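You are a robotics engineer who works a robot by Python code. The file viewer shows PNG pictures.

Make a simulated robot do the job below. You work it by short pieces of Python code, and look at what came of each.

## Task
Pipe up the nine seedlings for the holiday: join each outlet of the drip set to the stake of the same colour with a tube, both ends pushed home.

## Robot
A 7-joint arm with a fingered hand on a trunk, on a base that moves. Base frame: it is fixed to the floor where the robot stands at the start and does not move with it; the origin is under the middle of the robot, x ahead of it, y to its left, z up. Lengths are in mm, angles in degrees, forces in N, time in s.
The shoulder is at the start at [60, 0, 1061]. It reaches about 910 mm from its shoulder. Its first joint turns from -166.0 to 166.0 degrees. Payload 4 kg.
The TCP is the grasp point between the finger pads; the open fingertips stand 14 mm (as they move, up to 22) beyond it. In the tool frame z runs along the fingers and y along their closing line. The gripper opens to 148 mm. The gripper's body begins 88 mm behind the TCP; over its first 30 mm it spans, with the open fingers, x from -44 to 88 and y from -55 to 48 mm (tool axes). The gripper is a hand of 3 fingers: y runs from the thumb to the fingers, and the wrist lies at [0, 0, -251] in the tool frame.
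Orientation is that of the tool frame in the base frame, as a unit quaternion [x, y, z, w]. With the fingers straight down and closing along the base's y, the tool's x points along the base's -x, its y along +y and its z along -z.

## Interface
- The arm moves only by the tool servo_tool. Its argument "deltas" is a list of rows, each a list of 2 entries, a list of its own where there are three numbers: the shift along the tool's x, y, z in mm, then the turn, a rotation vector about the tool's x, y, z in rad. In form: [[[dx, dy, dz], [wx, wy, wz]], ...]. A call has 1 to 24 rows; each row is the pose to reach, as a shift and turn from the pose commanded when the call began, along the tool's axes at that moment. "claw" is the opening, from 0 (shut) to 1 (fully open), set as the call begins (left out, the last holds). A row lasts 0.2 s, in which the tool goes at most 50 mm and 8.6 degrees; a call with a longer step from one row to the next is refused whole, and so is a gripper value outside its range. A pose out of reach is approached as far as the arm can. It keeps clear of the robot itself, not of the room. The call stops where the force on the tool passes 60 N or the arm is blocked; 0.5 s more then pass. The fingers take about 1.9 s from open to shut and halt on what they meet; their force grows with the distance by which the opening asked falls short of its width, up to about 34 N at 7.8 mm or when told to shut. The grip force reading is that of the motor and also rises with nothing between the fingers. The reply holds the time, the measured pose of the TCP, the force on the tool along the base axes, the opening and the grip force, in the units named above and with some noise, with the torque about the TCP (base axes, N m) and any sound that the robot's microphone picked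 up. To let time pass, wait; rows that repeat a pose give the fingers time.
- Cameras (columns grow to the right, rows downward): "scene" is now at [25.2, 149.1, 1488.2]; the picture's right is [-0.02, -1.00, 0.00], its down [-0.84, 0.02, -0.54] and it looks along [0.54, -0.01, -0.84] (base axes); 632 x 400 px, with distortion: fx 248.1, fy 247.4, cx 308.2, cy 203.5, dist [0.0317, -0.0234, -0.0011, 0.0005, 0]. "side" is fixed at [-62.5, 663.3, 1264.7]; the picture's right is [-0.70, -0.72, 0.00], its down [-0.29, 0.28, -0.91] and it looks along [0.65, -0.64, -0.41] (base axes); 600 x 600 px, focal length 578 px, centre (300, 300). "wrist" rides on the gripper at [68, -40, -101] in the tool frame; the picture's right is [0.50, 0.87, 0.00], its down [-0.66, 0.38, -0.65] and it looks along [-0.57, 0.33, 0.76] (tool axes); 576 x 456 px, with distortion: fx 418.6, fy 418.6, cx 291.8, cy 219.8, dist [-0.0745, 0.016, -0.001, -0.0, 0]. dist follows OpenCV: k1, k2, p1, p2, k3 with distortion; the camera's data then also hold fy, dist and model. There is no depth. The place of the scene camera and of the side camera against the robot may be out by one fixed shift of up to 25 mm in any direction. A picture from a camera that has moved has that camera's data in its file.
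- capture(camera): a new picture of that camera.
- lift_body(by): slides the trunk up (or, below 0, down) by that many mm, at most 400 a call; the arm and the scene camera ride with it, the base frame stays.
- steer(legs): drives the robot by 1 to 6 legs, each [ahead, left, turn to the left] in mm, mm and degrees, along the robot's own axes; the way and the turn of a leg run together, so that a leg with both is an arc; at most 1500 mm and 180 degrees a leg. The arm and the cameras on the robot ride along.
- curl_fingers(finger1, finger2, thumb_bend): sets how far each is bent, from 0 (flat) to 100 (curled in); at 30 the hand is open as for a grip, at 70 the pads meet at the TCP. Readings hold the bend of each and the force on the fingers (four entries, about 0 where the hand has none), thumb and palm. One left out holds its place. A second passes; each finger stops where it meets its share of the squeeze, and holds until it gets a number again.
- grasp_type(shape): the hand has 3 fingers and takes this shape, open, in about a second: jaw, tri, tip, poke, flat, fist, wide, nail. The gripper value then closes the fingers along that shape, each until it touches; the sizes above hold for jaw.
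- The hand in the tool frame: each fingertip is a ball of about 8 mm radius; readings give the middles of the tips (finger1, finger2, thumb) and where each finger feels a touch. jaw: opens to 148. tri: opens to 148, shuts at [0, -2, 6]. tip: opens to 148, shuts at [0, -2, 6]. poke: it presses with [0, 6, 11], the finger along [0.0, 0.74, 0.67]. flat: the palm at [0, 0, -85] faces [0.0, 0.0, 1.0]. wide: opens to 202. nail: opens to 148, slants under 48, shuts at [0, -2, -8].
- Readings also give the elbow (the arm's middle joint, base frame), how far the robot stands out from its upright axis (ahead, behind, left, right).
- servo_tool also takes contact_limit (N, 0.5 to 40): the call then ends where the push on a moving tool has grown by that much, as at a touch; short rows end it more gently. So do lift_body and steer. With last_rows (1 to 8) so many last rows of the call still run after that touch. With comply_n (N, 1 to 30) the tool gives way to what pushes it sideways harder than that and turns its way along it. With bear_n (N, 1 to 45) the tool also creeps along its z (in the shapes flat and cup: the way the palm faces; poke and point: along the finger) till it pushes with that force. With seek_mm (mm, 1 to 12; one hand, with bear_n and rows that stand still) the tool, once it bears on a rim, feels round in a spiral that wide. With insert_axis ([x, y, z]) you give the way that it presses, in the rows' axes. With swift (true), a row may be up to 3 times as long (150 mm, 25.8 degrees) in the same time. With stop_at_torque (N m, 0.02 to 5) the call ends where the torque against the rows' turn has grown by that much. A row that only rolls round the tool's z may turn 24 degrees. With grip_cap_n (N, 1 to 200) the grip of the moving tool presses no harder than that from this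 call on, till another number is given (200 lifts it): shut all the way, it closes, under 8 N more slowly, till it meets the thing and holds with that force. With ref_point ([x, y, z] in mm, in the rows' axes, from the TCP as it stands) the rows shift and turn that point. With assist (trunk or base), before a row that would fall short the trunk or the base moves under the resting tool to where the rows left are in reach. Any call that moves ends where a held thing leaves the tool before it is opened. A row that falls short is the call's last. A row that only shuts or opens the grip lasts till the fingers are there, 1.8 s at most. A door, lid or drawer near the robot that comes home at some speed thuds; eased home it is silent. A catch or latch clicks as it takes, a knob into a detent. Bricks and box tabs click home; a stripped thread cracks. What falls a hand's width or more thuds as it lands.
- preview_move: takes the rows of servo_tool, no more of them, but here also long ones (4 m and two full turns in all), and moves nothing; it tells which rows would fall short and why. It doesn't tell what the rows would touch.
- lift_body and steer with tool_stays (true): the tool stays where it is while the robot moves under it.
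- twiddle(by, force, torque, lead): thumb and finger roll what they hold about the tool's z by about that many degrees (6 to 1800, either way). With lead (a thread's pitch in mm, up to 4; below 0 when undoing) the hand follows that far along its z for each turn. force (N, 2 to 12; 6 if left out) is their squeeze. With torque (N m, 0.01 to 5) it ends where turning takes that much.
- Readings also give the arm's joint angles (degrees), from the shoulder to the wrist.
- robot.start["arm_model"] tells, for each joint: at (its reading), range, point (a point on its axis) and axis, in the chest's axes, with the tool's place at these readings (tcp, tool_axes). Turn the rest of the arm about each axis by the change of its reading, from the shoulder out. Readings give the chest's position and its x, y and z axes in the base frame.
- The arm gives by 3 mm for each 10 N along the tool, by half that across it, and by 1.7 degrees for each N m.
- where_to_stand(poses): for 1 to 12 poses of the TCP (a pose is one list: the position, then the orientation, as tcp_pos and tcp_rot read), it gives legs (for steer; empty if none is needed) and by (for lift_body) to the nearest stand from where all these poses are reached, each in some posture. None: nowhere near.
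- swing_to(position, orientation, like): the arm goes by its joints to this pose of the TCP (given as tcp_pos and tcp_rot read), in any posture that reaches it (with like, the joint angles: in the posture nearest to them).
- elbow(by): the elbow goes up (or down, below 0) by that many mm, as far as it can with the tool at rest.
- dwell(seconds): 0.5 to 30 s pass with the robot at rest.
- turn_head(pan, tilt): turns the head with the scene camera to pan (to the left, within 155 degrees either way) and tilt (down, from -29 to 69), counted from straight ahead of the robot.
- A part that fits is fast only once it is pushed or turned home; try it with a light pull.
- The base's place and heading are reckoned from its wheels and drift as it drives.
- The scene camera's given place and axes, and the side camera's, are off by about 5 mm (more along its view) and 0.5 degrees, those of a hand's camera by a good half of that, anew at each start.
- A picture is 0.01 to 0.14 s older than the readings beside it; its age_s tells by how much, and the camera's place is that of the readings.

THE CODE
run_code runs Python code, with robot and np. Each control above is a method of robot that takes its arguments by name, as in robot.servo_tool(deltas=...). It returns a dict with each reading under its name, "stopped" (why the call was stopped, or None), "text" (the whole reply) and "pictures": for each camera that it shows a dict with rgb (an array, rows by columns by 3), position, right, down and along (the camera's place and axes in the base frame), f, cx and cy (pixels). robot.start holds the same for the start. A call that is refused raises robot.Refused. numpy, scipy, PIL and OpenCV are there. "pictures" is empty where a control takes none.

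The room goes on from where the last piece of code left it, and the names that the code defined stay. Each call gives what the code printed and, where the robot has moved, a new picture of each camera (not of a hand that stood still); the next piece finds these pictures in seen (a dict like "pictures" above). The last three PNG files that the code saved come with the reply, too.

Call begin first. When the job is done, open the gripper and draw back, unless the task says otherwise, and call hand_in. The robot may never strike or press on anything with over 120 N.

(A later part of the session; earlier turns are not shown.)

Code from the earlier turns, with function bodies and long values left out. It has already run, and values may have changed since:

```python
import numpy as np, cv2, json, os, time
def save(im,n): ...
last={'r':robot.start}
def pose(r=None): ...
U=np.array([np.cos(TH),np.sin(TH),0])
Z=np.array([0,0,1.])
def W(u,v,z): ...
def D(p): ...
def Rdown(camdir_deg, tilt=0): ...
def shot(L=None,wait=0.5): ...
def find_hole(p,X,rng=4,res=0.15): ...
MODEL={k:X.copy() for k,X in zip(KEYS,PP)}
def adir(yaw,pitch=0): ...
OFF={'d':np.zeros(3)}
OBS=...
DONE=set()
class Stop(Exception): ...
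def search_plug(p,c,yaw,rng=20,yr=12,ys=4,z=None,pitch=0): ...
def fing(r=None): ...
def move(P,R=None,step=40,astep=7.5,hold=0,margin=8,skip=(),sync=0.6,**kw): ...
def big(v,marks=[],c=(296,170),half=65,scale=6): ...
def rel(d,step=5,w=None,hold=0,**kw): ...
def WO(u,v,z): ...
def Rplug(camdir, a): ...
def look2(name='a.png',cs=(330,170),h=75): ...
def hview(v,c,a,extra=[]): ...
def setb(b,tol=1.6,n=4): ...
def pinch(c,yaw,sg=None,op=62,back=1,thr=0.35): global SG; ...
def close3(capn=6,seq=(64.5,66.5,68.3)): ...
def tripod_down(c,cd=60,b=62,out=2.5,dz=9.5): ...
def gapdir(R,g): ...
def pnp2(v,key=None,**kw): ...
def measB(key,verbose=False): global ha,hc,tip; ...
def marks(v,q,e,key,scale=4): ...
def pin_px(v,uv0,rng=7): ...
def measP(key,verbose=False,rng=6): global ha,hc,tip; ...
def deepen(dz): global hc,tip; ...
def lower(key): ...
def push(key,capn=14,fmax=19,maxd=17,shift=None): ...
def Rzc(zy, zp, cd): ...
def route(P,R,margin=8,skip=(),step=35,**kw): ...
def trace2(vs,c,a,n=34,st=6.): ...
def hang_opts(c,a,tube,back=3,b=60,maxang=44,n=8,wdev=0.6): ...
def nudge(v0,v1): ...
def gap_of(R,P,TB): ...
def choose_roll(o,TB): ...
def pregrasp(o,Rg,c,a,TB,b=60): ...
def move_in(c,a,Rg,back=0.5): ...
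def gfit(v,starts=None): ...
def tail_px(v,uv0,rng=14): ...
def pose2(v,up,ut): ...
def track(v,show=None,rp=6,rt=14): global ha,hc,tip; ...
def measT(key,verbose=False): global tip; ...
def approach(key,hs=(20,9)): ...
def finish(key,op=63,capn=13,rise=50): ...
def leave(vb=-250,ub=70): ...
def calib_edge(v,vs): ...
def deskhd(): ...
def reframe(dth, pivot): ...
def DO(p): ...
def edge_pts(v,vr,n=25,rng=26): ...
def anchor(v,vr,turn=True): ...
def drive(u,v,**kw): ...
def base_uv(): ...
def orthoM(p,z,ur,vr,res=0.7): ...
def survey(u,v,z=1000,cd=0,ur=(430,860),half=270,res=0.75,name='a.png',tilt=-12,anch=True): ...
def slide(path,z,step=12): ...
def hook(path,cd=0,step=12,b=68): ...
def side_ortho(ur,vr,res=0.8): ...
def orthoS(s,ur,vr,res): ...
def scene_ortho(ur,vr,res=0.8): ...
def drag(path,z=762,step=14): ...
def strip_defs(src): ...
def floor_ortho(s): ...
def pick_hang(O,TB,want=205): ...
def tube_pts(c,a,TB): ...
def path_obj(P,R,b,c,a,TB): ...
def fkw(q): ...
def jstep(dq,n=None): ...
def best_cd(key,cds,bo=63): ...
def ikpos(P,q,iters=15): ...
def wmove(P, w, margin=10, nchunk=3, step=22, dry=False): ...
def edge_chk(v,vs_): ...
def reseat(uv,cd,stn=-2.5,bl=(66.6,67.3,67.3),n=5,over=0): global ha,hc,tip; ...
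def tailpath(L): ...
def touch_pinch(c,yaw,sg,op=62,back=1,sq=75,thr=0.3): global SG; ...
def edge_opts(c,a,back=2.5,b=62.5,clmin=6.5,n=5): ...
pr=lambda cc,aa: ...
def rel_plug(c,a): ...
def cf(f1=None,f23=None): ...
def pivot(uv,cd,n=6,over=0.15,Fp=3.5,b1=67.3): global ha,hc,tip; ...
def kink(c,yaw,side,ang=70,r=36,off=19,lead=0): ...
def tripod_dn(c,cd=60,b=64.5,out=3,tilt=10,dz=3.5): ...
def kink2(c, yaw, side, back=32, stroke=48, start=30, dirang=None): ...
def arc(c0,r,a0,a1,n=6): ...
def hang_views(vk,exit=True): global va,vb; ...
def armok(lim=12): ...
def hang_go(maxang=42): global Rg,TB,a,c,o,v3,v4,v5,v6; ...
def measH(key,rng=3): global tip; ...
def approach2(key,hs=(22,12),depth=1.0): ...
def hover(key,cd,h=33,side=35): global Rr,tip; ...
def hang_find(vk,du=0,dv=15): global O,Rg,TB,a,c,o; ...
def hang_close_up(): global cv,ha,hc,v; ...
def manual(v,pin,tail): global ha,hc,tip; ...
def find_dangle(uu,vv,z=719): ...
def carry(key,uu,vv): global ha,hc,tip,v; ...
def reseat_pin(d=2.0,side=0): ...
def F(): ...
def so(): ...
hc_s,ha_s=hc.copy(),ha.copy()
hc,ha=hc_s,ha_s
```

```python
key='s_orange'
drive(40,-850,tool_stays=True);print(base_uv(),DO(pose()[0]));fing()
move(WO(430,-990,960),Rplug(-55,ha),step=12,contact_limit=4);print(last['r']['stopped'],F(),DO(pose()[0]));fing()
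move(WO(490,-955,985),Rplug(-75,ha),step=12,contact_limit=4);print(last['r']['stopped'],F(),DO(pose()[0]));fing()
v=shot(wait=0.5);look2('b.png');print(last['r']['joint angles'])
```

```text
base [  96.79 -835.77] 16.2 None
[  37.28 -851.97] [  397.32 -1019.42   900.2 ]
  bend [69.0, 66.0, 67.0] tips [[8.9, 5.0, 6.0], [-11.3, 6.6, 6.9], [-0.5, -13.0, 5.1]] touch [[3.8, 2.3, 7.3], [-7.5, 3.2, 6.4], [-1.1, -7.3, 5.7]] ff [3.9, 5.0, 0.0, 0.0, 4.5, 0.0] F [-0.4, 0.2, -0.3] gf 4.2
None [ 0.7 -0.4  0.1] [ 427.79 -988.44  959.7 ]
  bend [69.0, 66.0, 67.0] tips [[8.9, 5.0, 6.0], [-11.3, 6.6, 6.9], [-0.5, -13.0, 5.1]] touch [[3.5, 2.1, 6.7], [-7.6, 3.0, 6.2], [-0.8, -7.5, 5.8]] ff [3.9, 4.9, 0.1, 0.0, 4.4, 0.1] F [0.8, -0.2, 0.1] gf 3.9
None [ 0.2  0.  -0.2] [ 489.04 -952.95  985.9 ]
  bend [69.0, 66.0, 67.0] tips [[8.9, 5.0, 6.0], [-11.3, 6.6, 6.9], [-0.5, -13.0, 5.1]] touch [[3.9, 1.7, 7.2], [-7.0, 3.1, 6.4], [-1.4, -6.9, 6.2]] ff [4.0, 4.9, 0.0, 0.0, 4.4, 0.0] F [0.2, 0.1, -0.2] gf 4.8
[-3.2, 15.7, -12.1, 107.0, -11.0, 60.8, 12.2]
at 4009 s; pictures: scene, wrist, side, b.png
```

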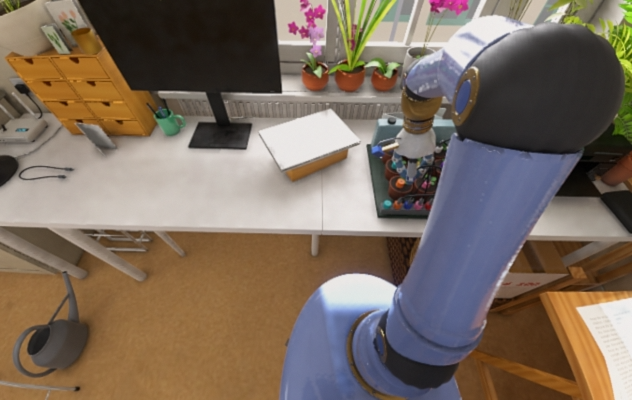

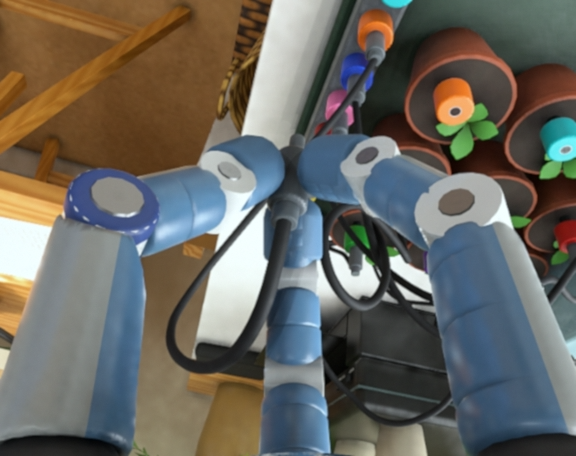

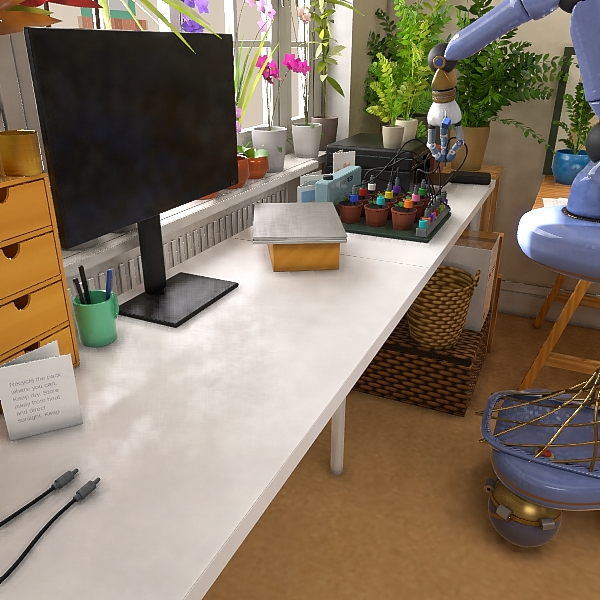

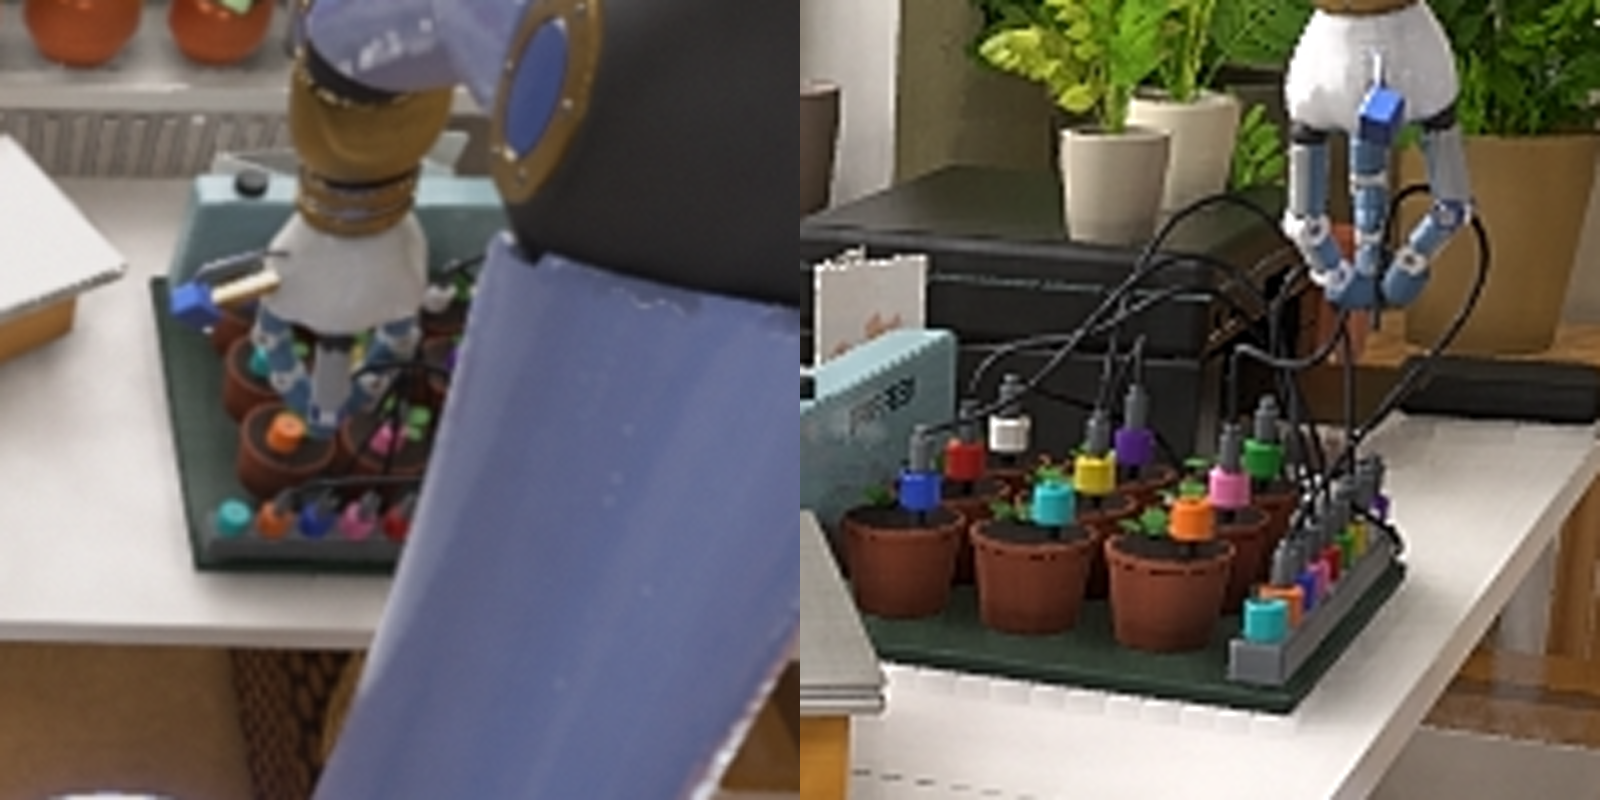

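```python
move(WO(560,-955,960),Rplug(-88,ha),step=10,contact_limit=4);print(last['r']['stopped'],F(),DO(pose()[0]));fing()
move(WO(588,-975,925),Rplug(-88,ha),step=8,contact_limit=4);print(last['r']['stopped'],F(),DO(pose()[0]));fing()
v=shot(wait=1)
Xn,s=find_hole(v,MODEL[key]+OFF['d'],12);print(key,D(Xn-MODEL[key]),s,D(OFF['d']))
hc2,ha2,s=gfit(v,[(hc,ha)]);save(hview(v,hc2,ha2),'a.png')
look2('b.png')
```

```text
None [-0.1 -0.7  0.6] [ 560.37 -955.01  958.9 ]
  bend [69.0, 66.0, 67.0] tips [[8.9, 5.0, 6.0], [-11.3, 6.6, 6.9], [-0.6, -13.2, 5.8]] touch [[3.9, 2.1, 7.2], [-6.7, 3.4, 6.1], [-1.4, -6.8, 6.1]] ff [3.9, 4.8, 0.1, 0.0, 4.3, 0.1] F [0.1, -0.7, 0.6] gf 3.5
None [-0.7 -0.5  0.3] [ 587.81 -976.69  925.8 ]
  bend [69.0, 66.0, 67.0] tips [[8.9, 5.0, 6.0], [-11.3, 6.6, 6.9], [-0.6, -13.2, 5.8]] touch [[4.0, 2.1, 7.3], [-7.2, 3.1, 6.4], [-0.8, -7.3, 5.1]] ff [3.8, 4.8, 0.0, 0.0, 4.4, 0.0] F [-0.5, -0.7, 0.3] gf 4.1
s_orange [59.66 11.1   0.  ] 361.89005 [59.51 16.2   0.  ]
hc [-0.8  -1.24 10.47] ha [0.2  0.03 0.98] tilt 11 s 0.41 stations [-2.3 -5.4 -4.9] d [12.2 12.5 11.9]
at 4016 s; pictures: scene, wrist, side, a.png, b.png
```

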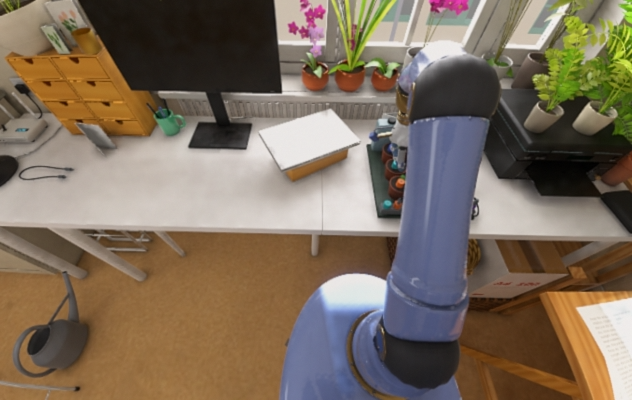

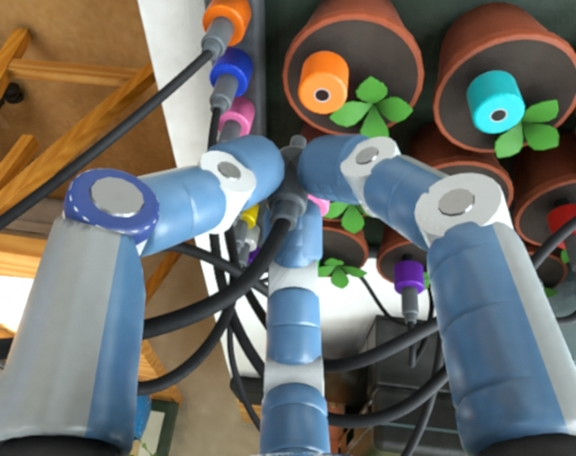

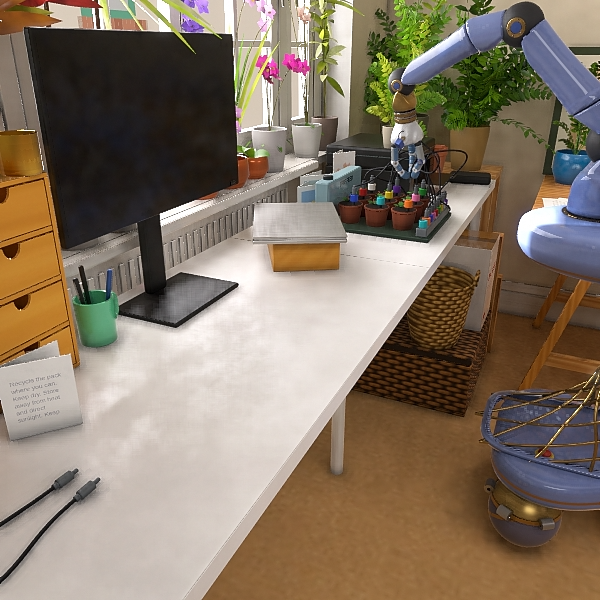

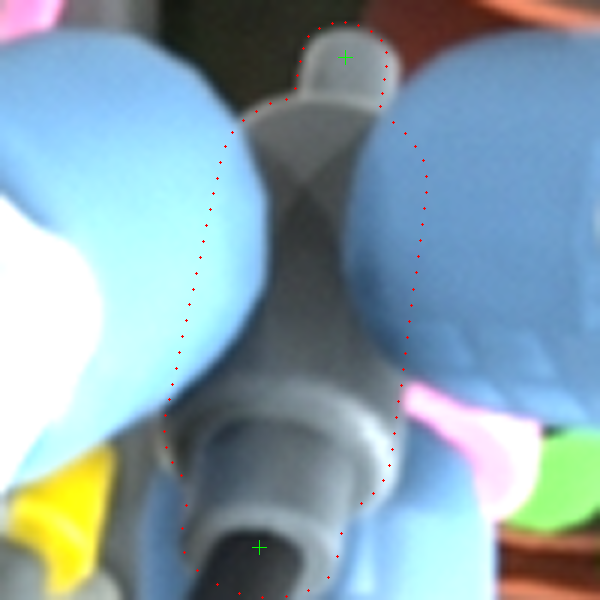

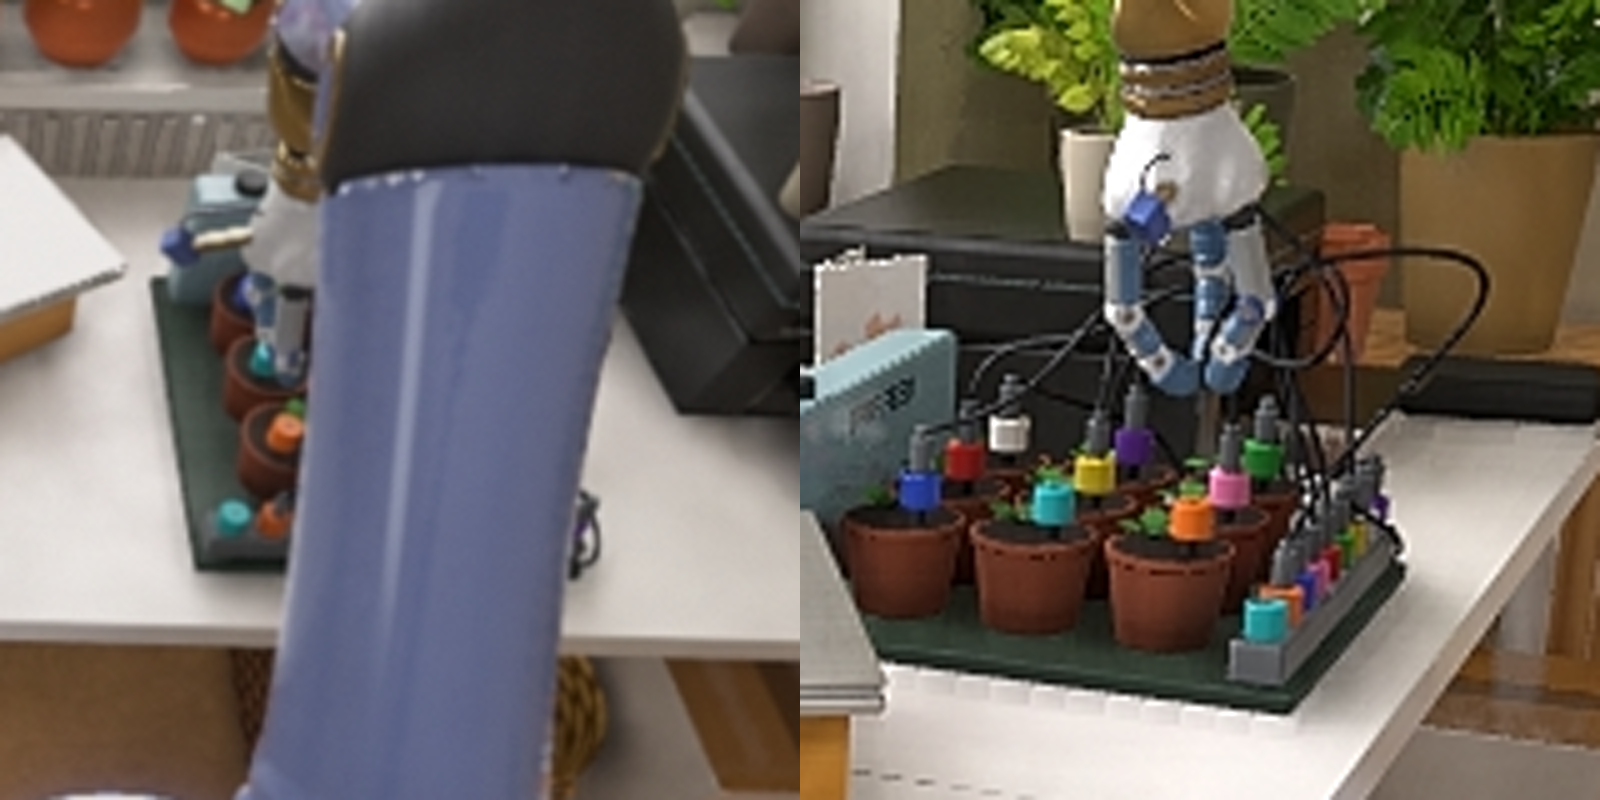

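```python
OFF['d']=np.r_[(Xn-MODEL[key])[:2],0]
hc,ha=hc2,ha2
manual(v,(350,65),(261,554))
im1=hview(v,hc,ha);save(im1,'b.png')
best_cd(key,range(-100,-70,6))
hover(key,-88,h=33,side=0)
approach2(key)
```

```text
[-1.   -0.89 10.23] [0.2  0.03 0.98] [12.11 12.17 12.22]
-100 [(29.5, 'pots', 'f0_2'), (45.0, 's_cyan', 'f0_1')] (28.0, 'pots', 'f0_2') [ 9. -6. 61. 31.] 0.0
-94 [(29.5, 'pots', 'f0_2'), (45.7, 'o_orange', 'f2_2')] (28.0, 'pots', 'f0_2') [ 9. -7. 59. 26.] 0.0
-88 [(29.5, 'pots', 'f0_2'), (45.0, 'o_orange', 'f2_2')] (28.0, 'pots', 'f0_2') [ 9. -8. 58. 21.] 0.0
-82 [(29.5, 'pots', 'f0_2'), (44.4, 'o_orange', 'f2_2')] (28.0, 'pots', 'f0_2') [ 9. -9. 56. 16.] 0.0
-76 [(29.5, 'pots', 'f0_2'), (44.0, 'o_orange', 'f2_2')] (28.0, 'pots', 'f0_2') [  9. -10.  54.  11.] 0.0
[0.3, 0.2, -0.6]
  pin-hole [ 1.43  2.39 34.74] tilt [-0.1 -0.1] hole 379 pin 0.74 [-0.16, -0.16, 0.4]
  pin-hole [-1.62 -1.8  20.5 ] tilt [-0.1 -0.1] hole 440 pin 0.64 [-0.09, 0.15, -0.08]
  pin-hole [-0.17 -1.64 12.47] tilt [-0.1 -0.2] hole 439 pin 0.61 [-0.44, 0.41, -0.13]
e [-0.82  4.16  4.67] want [0.35 3.29 4.  ]
ray touch -1.7
depth -2.0 touch [-0.34, 0.57, 0.45]
  bend [69.0, 67.0, 67.0] tips [[9.8, 5.2, 6.2], [-10.6, 6.8, 5.8], [-0.2, -12.4, 4.8]] touch [[3.5, 1.9, 7.4], [-6.9, 2.5, 5.8], [-1.5, -7.5, 5.3]] ff [4.3, 4.8, 0.0, 0.0, 5.1, 0.0] F [-0.9, 0.7, 1.0] gf 4.4
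at 4027 s; pictures: scene, wrist, side, b.png, a.png
```

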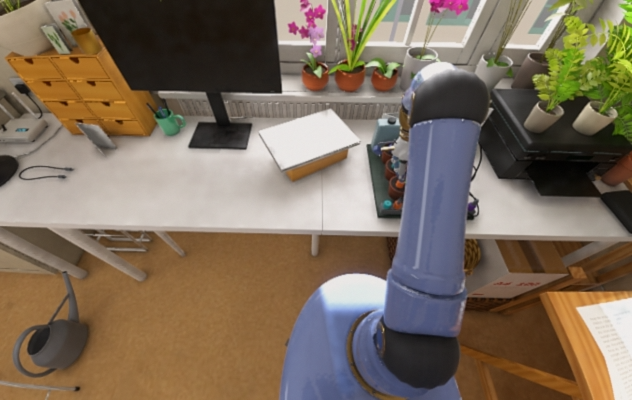

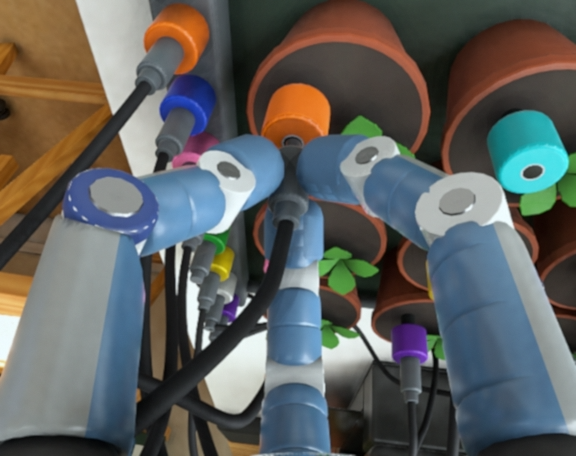

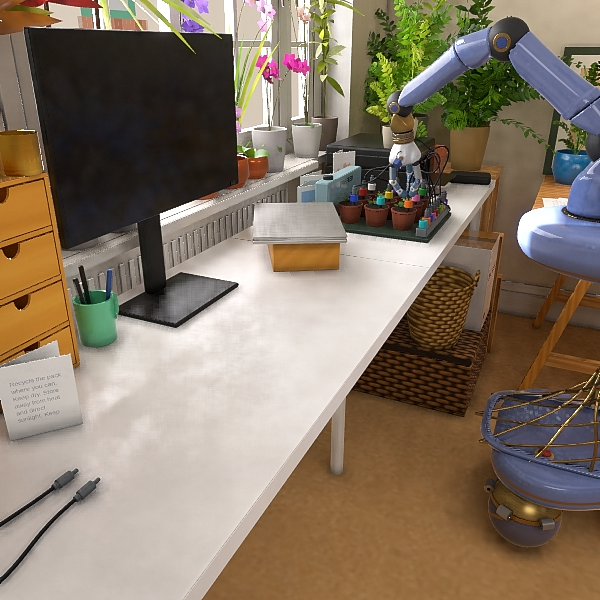

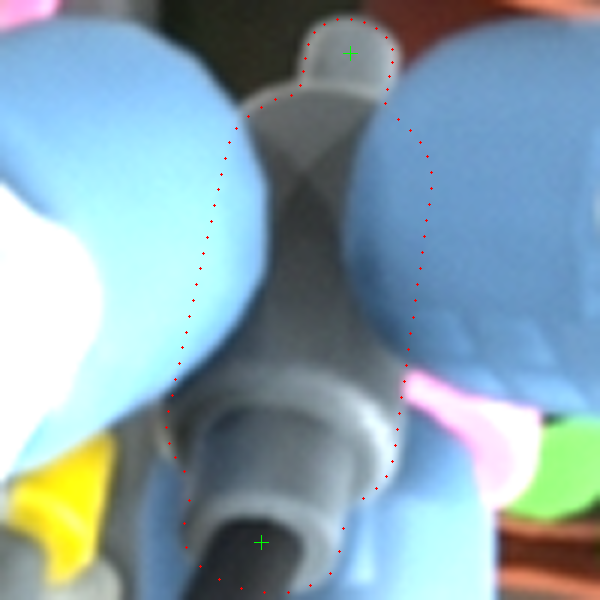

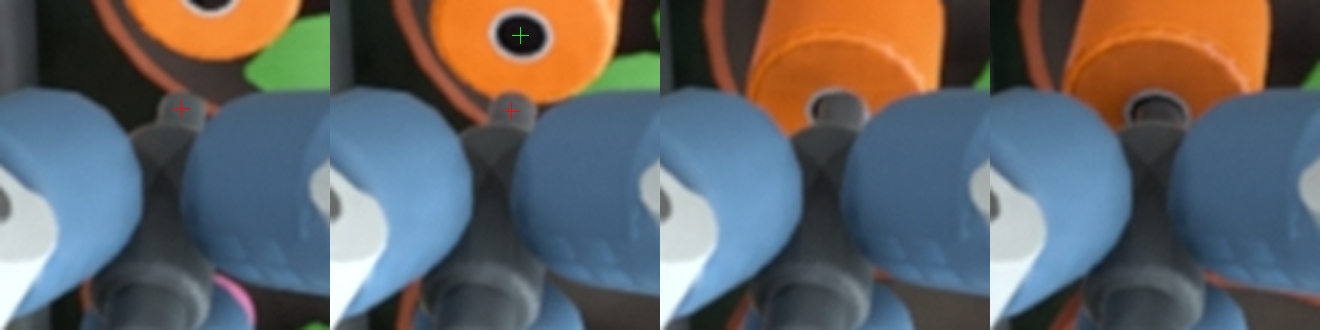

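```python
z0=pose()[0][2]
ims=[big(shot(),c=(292,165),half=55,scale=5)]
r=rel(-Z*3,step=1,contact_limit=3);v=shot();print(z0-pose()[0][2],r['stopped'],last['r']['mean force'])
ims.append(big(v,c=(292,165),half=55,scale=5));save(np.hstack(ims),'a.png');fing()
hc2,ha2,s=gfit(v,[(hc,ha)])
```

```text
1.6000000000000227 stopped in row 3: the force on the tool changed by as much as was asked; the commanded pose now lies on the row's line, as far along as the tool got [-1.26, 0.76, 1.16]
  bend [69.0, 67.0, 67.0] tips [[9.8, 5.2, 6.2], [-10.6, 6.8, 5.8], [0.2, -12.6, 6.5]] touch [[3.8, 2.6, 6.0], [-6.4, 3.0, 6.4], [0.2, -7.2, 5.9]] ff [3.7, 4.7, 0.0, 0.0, 6.3, 0.0] F [-2.0, 2.1, 1.1] gf 5.3
hc [-0.9  -1.4   9.52] ha [ 0.11 -0.02  0.99] tilt 7 s 0.36 stations [-2.3 -5.  -2.6] d [12.8 12.3 11.4]
at 4029 s; pictures: scene, wrist, side, a.png
```

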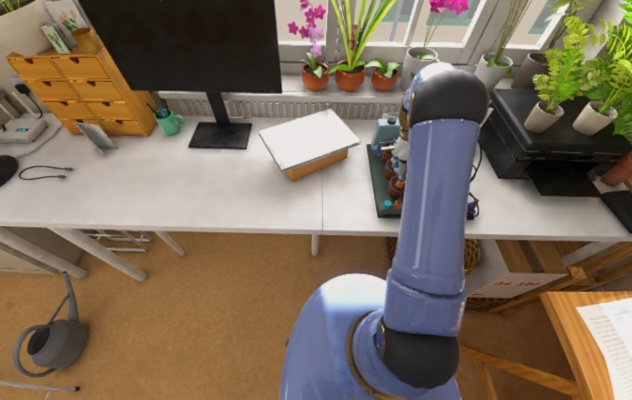

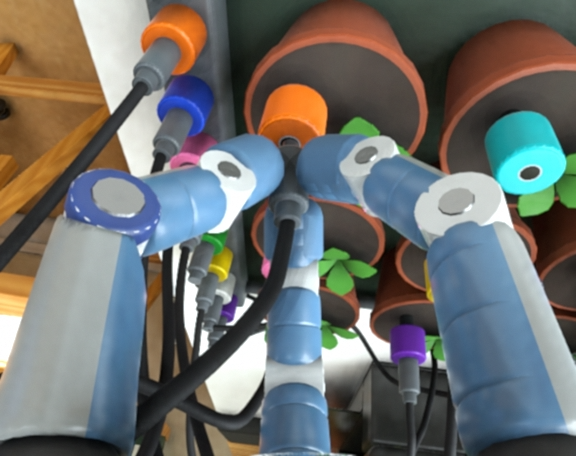

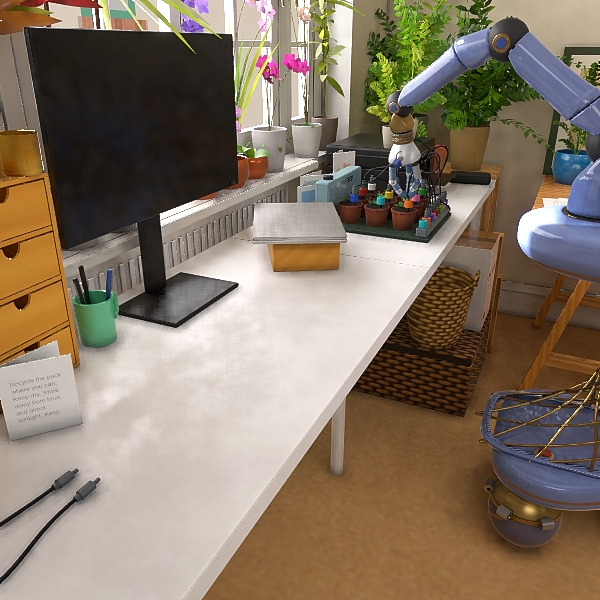

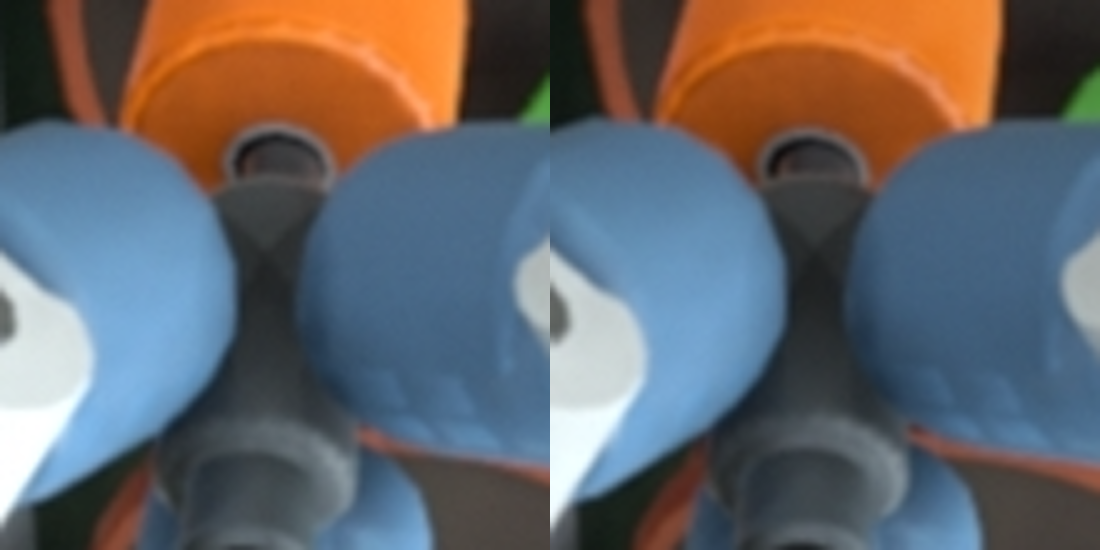

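```python
Fm=np.array(last['r']['mean force']);sh=np.r_[Fm[:2],0];sh=sh/np.linalg.norm(sh)*1.3
r=rel(sh,step=1,hold=2);print(r['mean force'])
finish(key,op=62,rise=22)
```

```text
[-0.53, 0.02, 0.42]
2.0 dz 1.0 F [0.3 0.4 2.3] [11.5, 12.3] 12.1 [69.0, 67.0, 67.0]  
3.5 dz 2.0 F [0.3 0.8 4.3] [12.0, 13.1] 13.2 [69.0, 67.0, 67.0]  
5.0 dz 2.6 F [-0.   0.1  6.3] [12.2, 13.4] 13.3 [70.0, 67.0, 67.0]  
6.5 dz 3.4 F [0.3 0.6 7.2] [12.3, 13.8] 13.5 [70.0, 67.0, 67.0]  
8.0 dz 4.0 F [-0.3 -0.5  9.8] [12.4, 14.0] 14.1 [70.0, 67.0, 67.0]  
9.5 dz 6.5 F [-0.2  0.8  8.5] [12.6, 14.1] 14.5 [70.0, 67.0, 67.0]  
  >> ['heard: snap']
11.0 dz 8.6 F [-1.2  0.1  9.6] [12.5, 14.3] 14.9 [70.0, 67.0, 67.0] SNAP 
12.5 dz 8.8 F [-1.   0.4 12.4] [12.6, 14.5] 15.3 [70.0, 67.0, 67.0] SNAP 
14.0 dz 8.7 F [-0.9 -0.1 14.2] [13.9, 15.2] 15.3 [70.0, 67.0, 67.0] SNAP 
F [-0.69, 0.04, 1.07]
rise None
at 4044 s; pictures: scene, wrist, side, a.png
```

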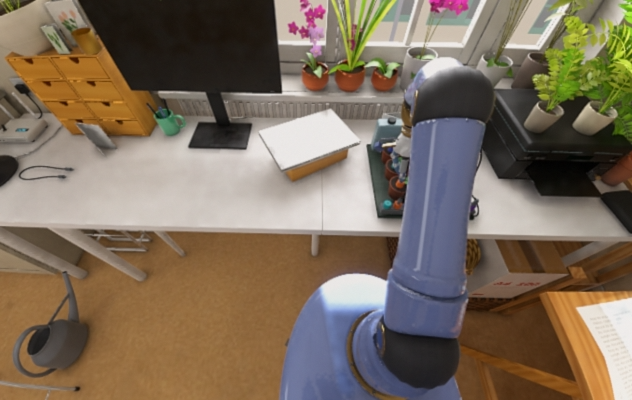

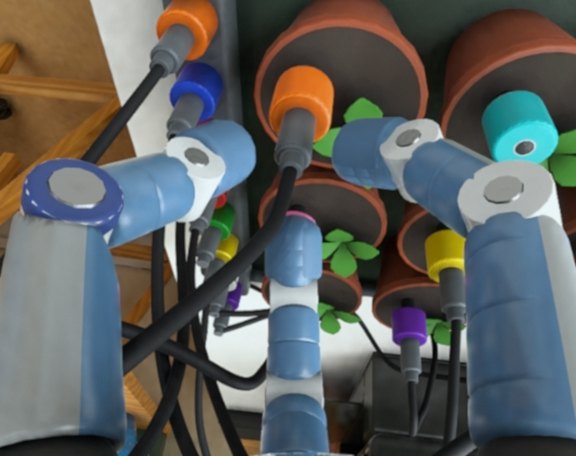

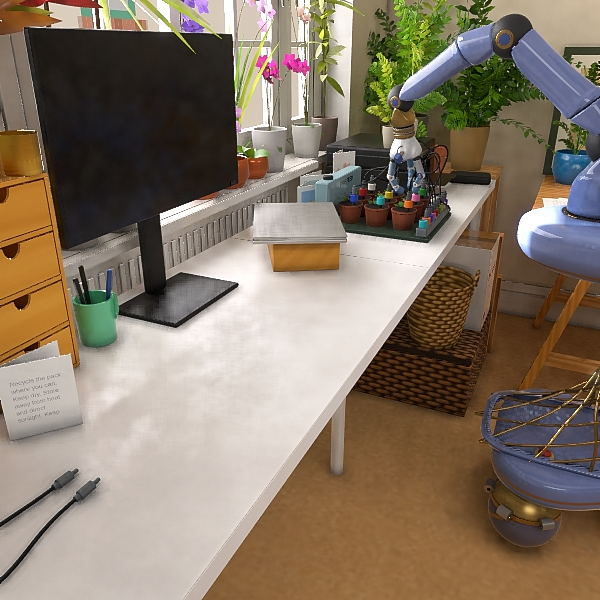

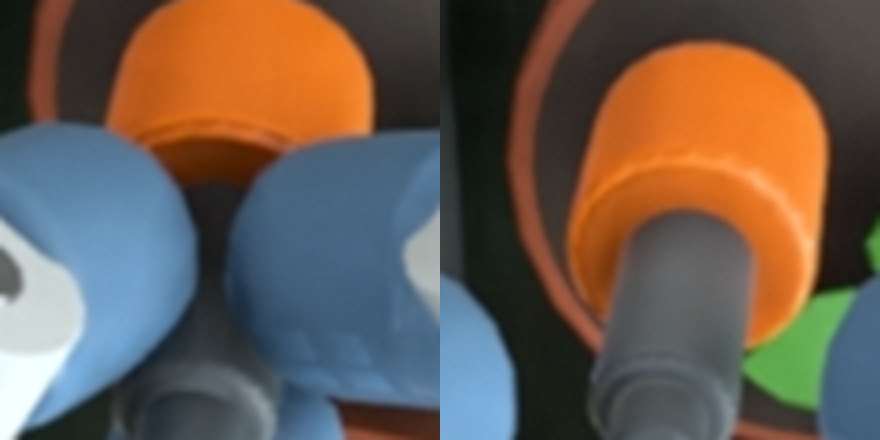

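```python
r=rel(adir(32)*40+Z*18,step=6,contact_limit=3);print(r['stopped'],F())
r=rel(W(10,55,25),step=8,contact_limit=3);print(r['stopped'],F(),DO(pose()[0]))
v=shot(wait=0.5);look2('b.png')
```

```text
None [-0.2  0.4 -0.1]
None [0.1 0.7 0.6] [ 639.52 -913.42  923.6 ]
at 4049 s; pictures: scene, wrist, side, b.png
```

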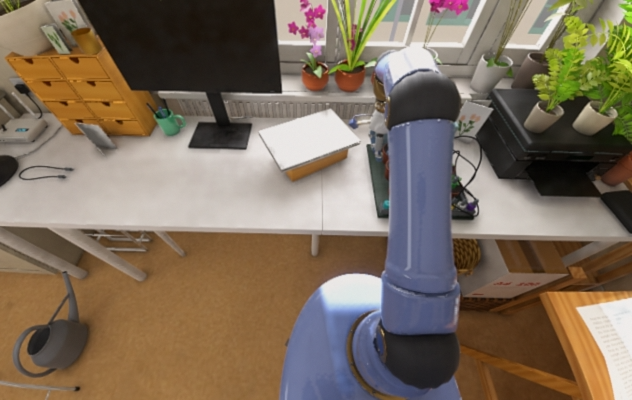

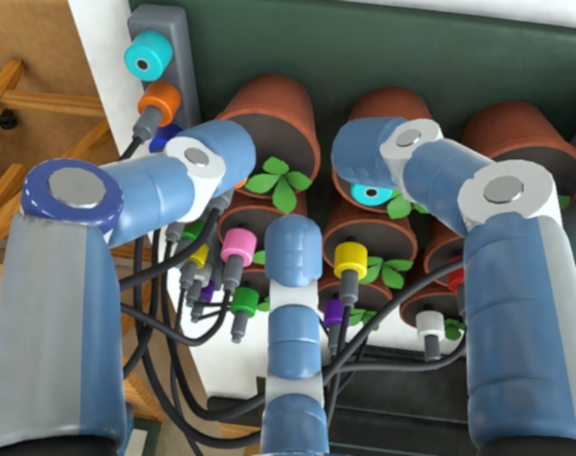

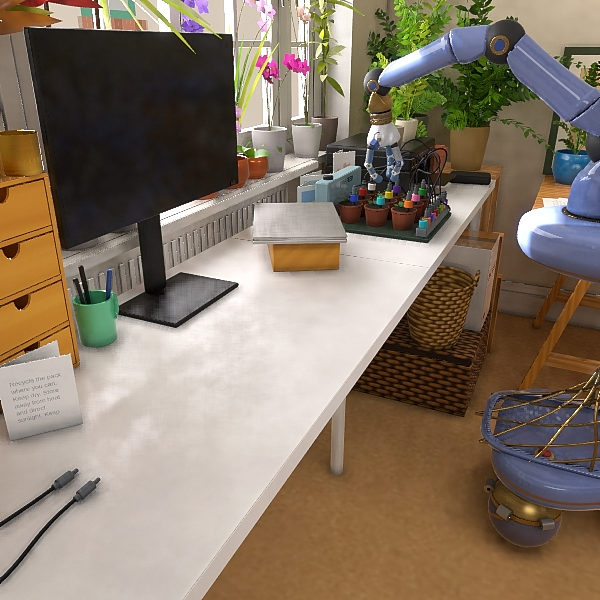

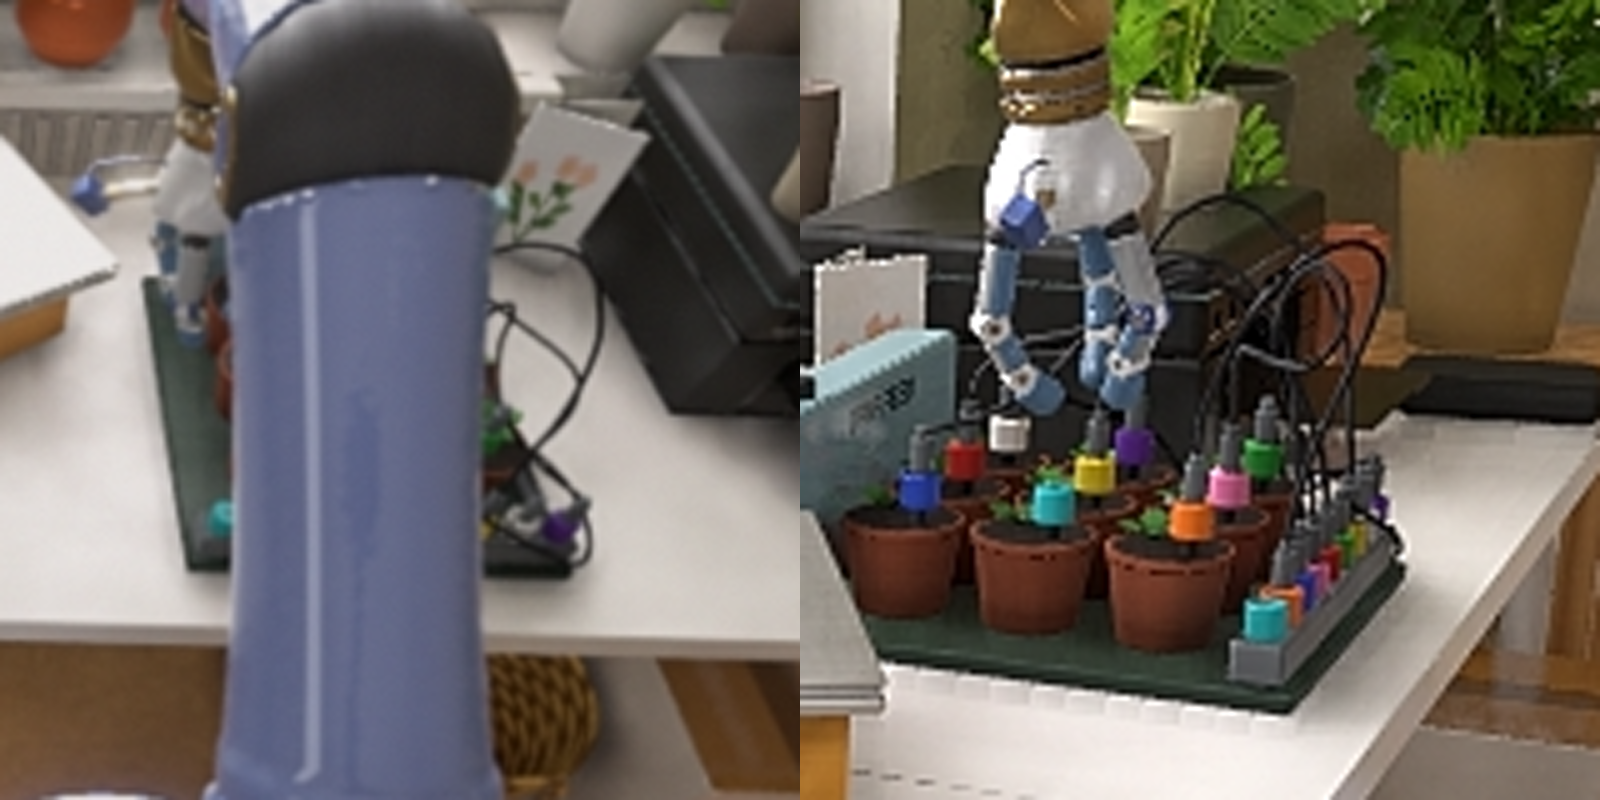

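```python
move(WO(600,-880,1080),Rdown(-50),step=20)
move(WO(470,-850,1090),Rdown(0),step=30)
drive(80,-500);print(base_uv())
OFF['d']=OFF['d']+U*10
drive(100,-90);print(base_uv())
setb([30,30,30])
p=survey(490,100,z=1030,cd=0,ur=(430,860),half=400,res=0.8)
print(D(OFF['d']),base_uv())
```

```text
base [ 137.04 -496.43] 15.9 None
[  76.77 -507.08]
base [172.11 -85.6 ] 16.1 None
[101.85 -96.25]
edge du 9.6 dth -0.51 inl 13 23
[70.26 10.65  0.  ] [101.87 -96.57]
at 4065 s; pictures: scene, wrist, side, a.png
```

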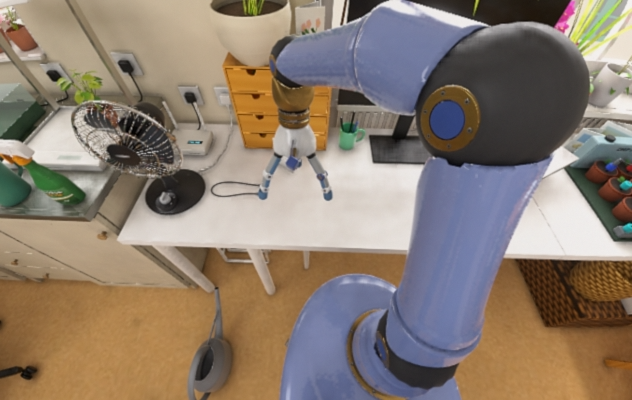

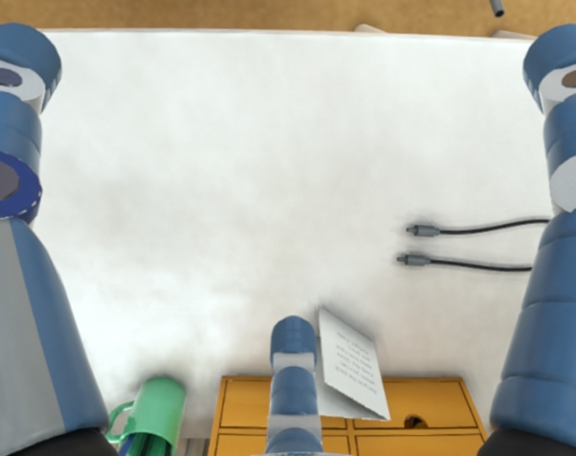

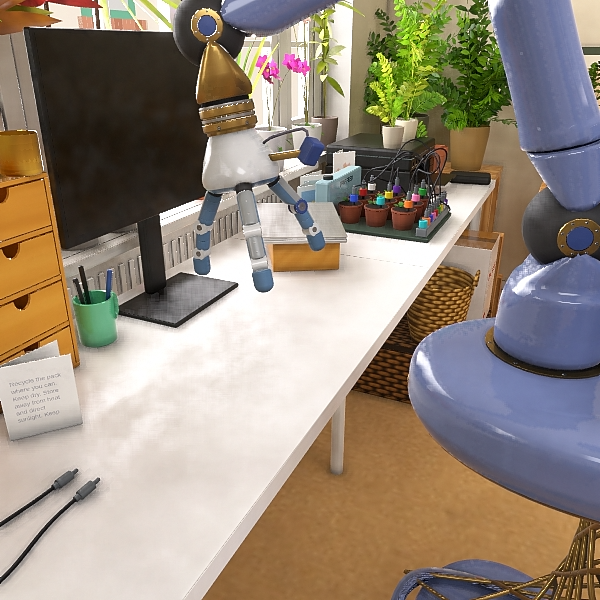

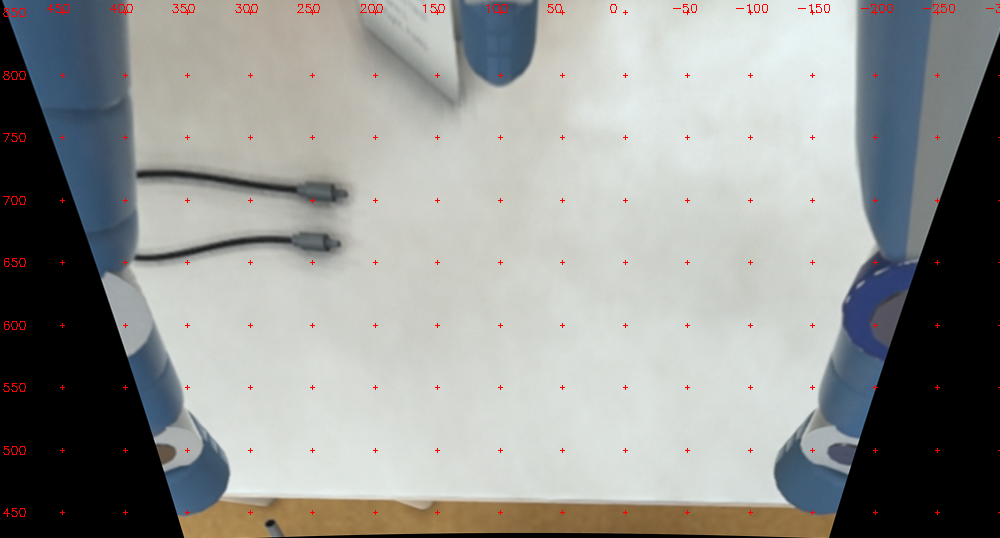

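```python
OFF['d']=OFF['d']+U*9.6;anchor(p,(-110,150));print(D(OFF['d']),base_uv(),list(OBS))
f=search_plug(p,WO(696,243,741),-93,rng=10);print(DO(f[0]),np.round(f[1:],2))
res_=pinch(f[0],f[1],1,op=63,back=0)
```

```text
edge du 0.2 dth -1.12 inl 22 25
[79.34 21.    0.  ] [  94.43 -103.54] ['laptop', 'monitor', 'monbase', 'mug', 'card', 'drawers', 'fan', 'printer', 'plants', 'tank', 'pots', 'bar', 'tray', 'desk', 'trestle', 'sill', 'cardbox', 'wicker']
[690.55 247.68 741.  ] [-93.12   0.     0.68]
plug [772.   269.95 741.  ] [-94.18   0.     0.39] shift [2.11 1.26 0.  ]
touch dz 0.3
  bend [67.0, 68.0, 100.0] tips [[13.2, 4.0, 6.2], [-10.4, 3.5, 5.8], [0.5, 26.9, -39.9]] touch [[6.4, 5.0, 8.2], [-5.2, 4.4, 7.5], None] ff [4.2, 4.3, 0.0, 0.0, 0.1, 0.0] F [0.8, -0.3, -0.1] gf 4.7
at 4087 s; pictures: scene, wrist, side, a.png
```

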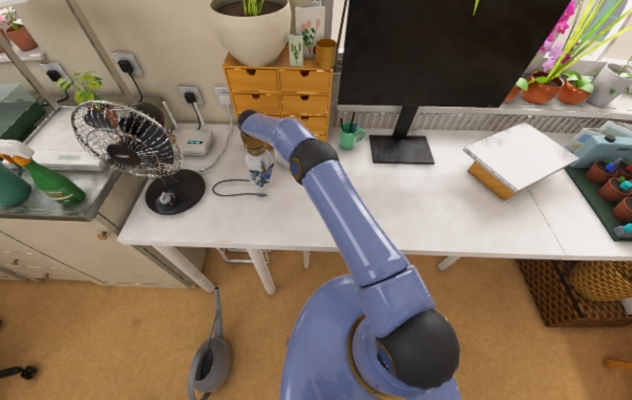

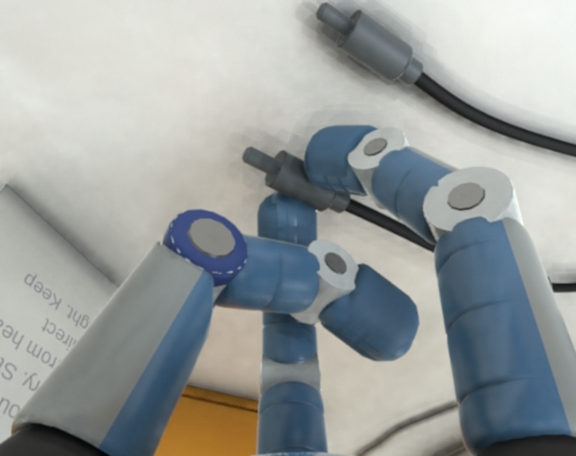

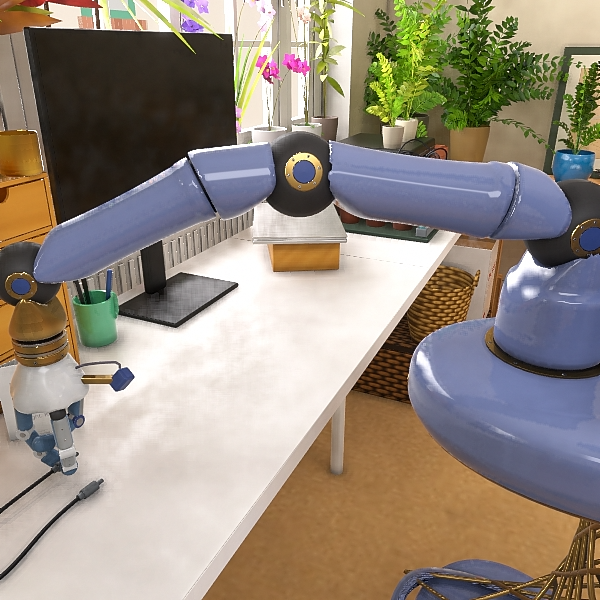

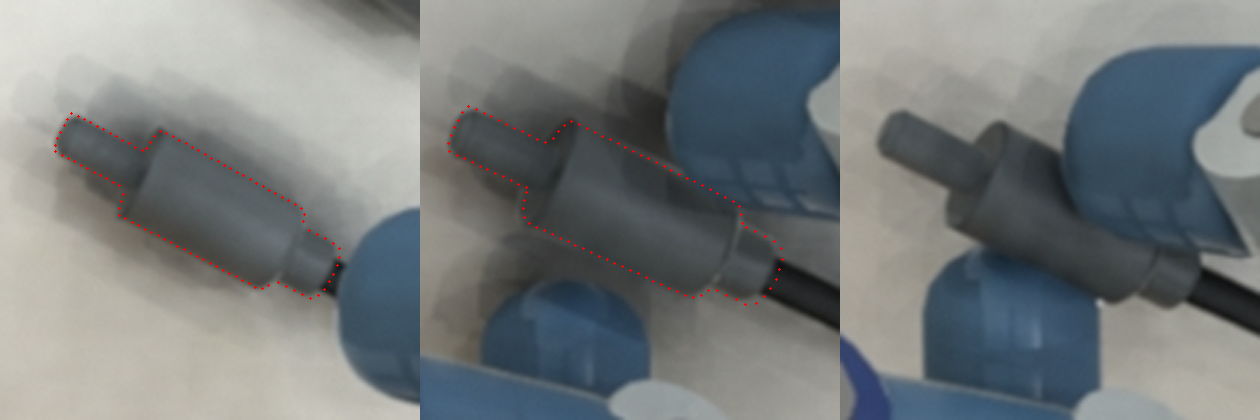

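```python
def so(): return side_ortho((450,820),(-250,380),res=1.2)
ims=[]
drag([(672,190,-98),(655,110,-95)],z=759,step=10);ims.append(so())
drag([(660,20,-88)],z=759,step=10);ims.append(so())
save(np.vstack(ims),'a.png');fing()
```

```text
bend [67.0, 68.0, 100.0] tips [[13.2, 4.0, 6.2], [-10.4, 3.5, 5.8], [0.5, 26.9, -39.9]] touch [[6.6, 5.0, 8.7], [-5.6, 3.7, 6.7], None] ff [4.1, 4.2, 0.0, 0.0, 0.0, 0.0] F [-0.3, -0.2, -0.7] gf 4.2
at 4094 s; pictures: scene, wrist, side, a.png
```

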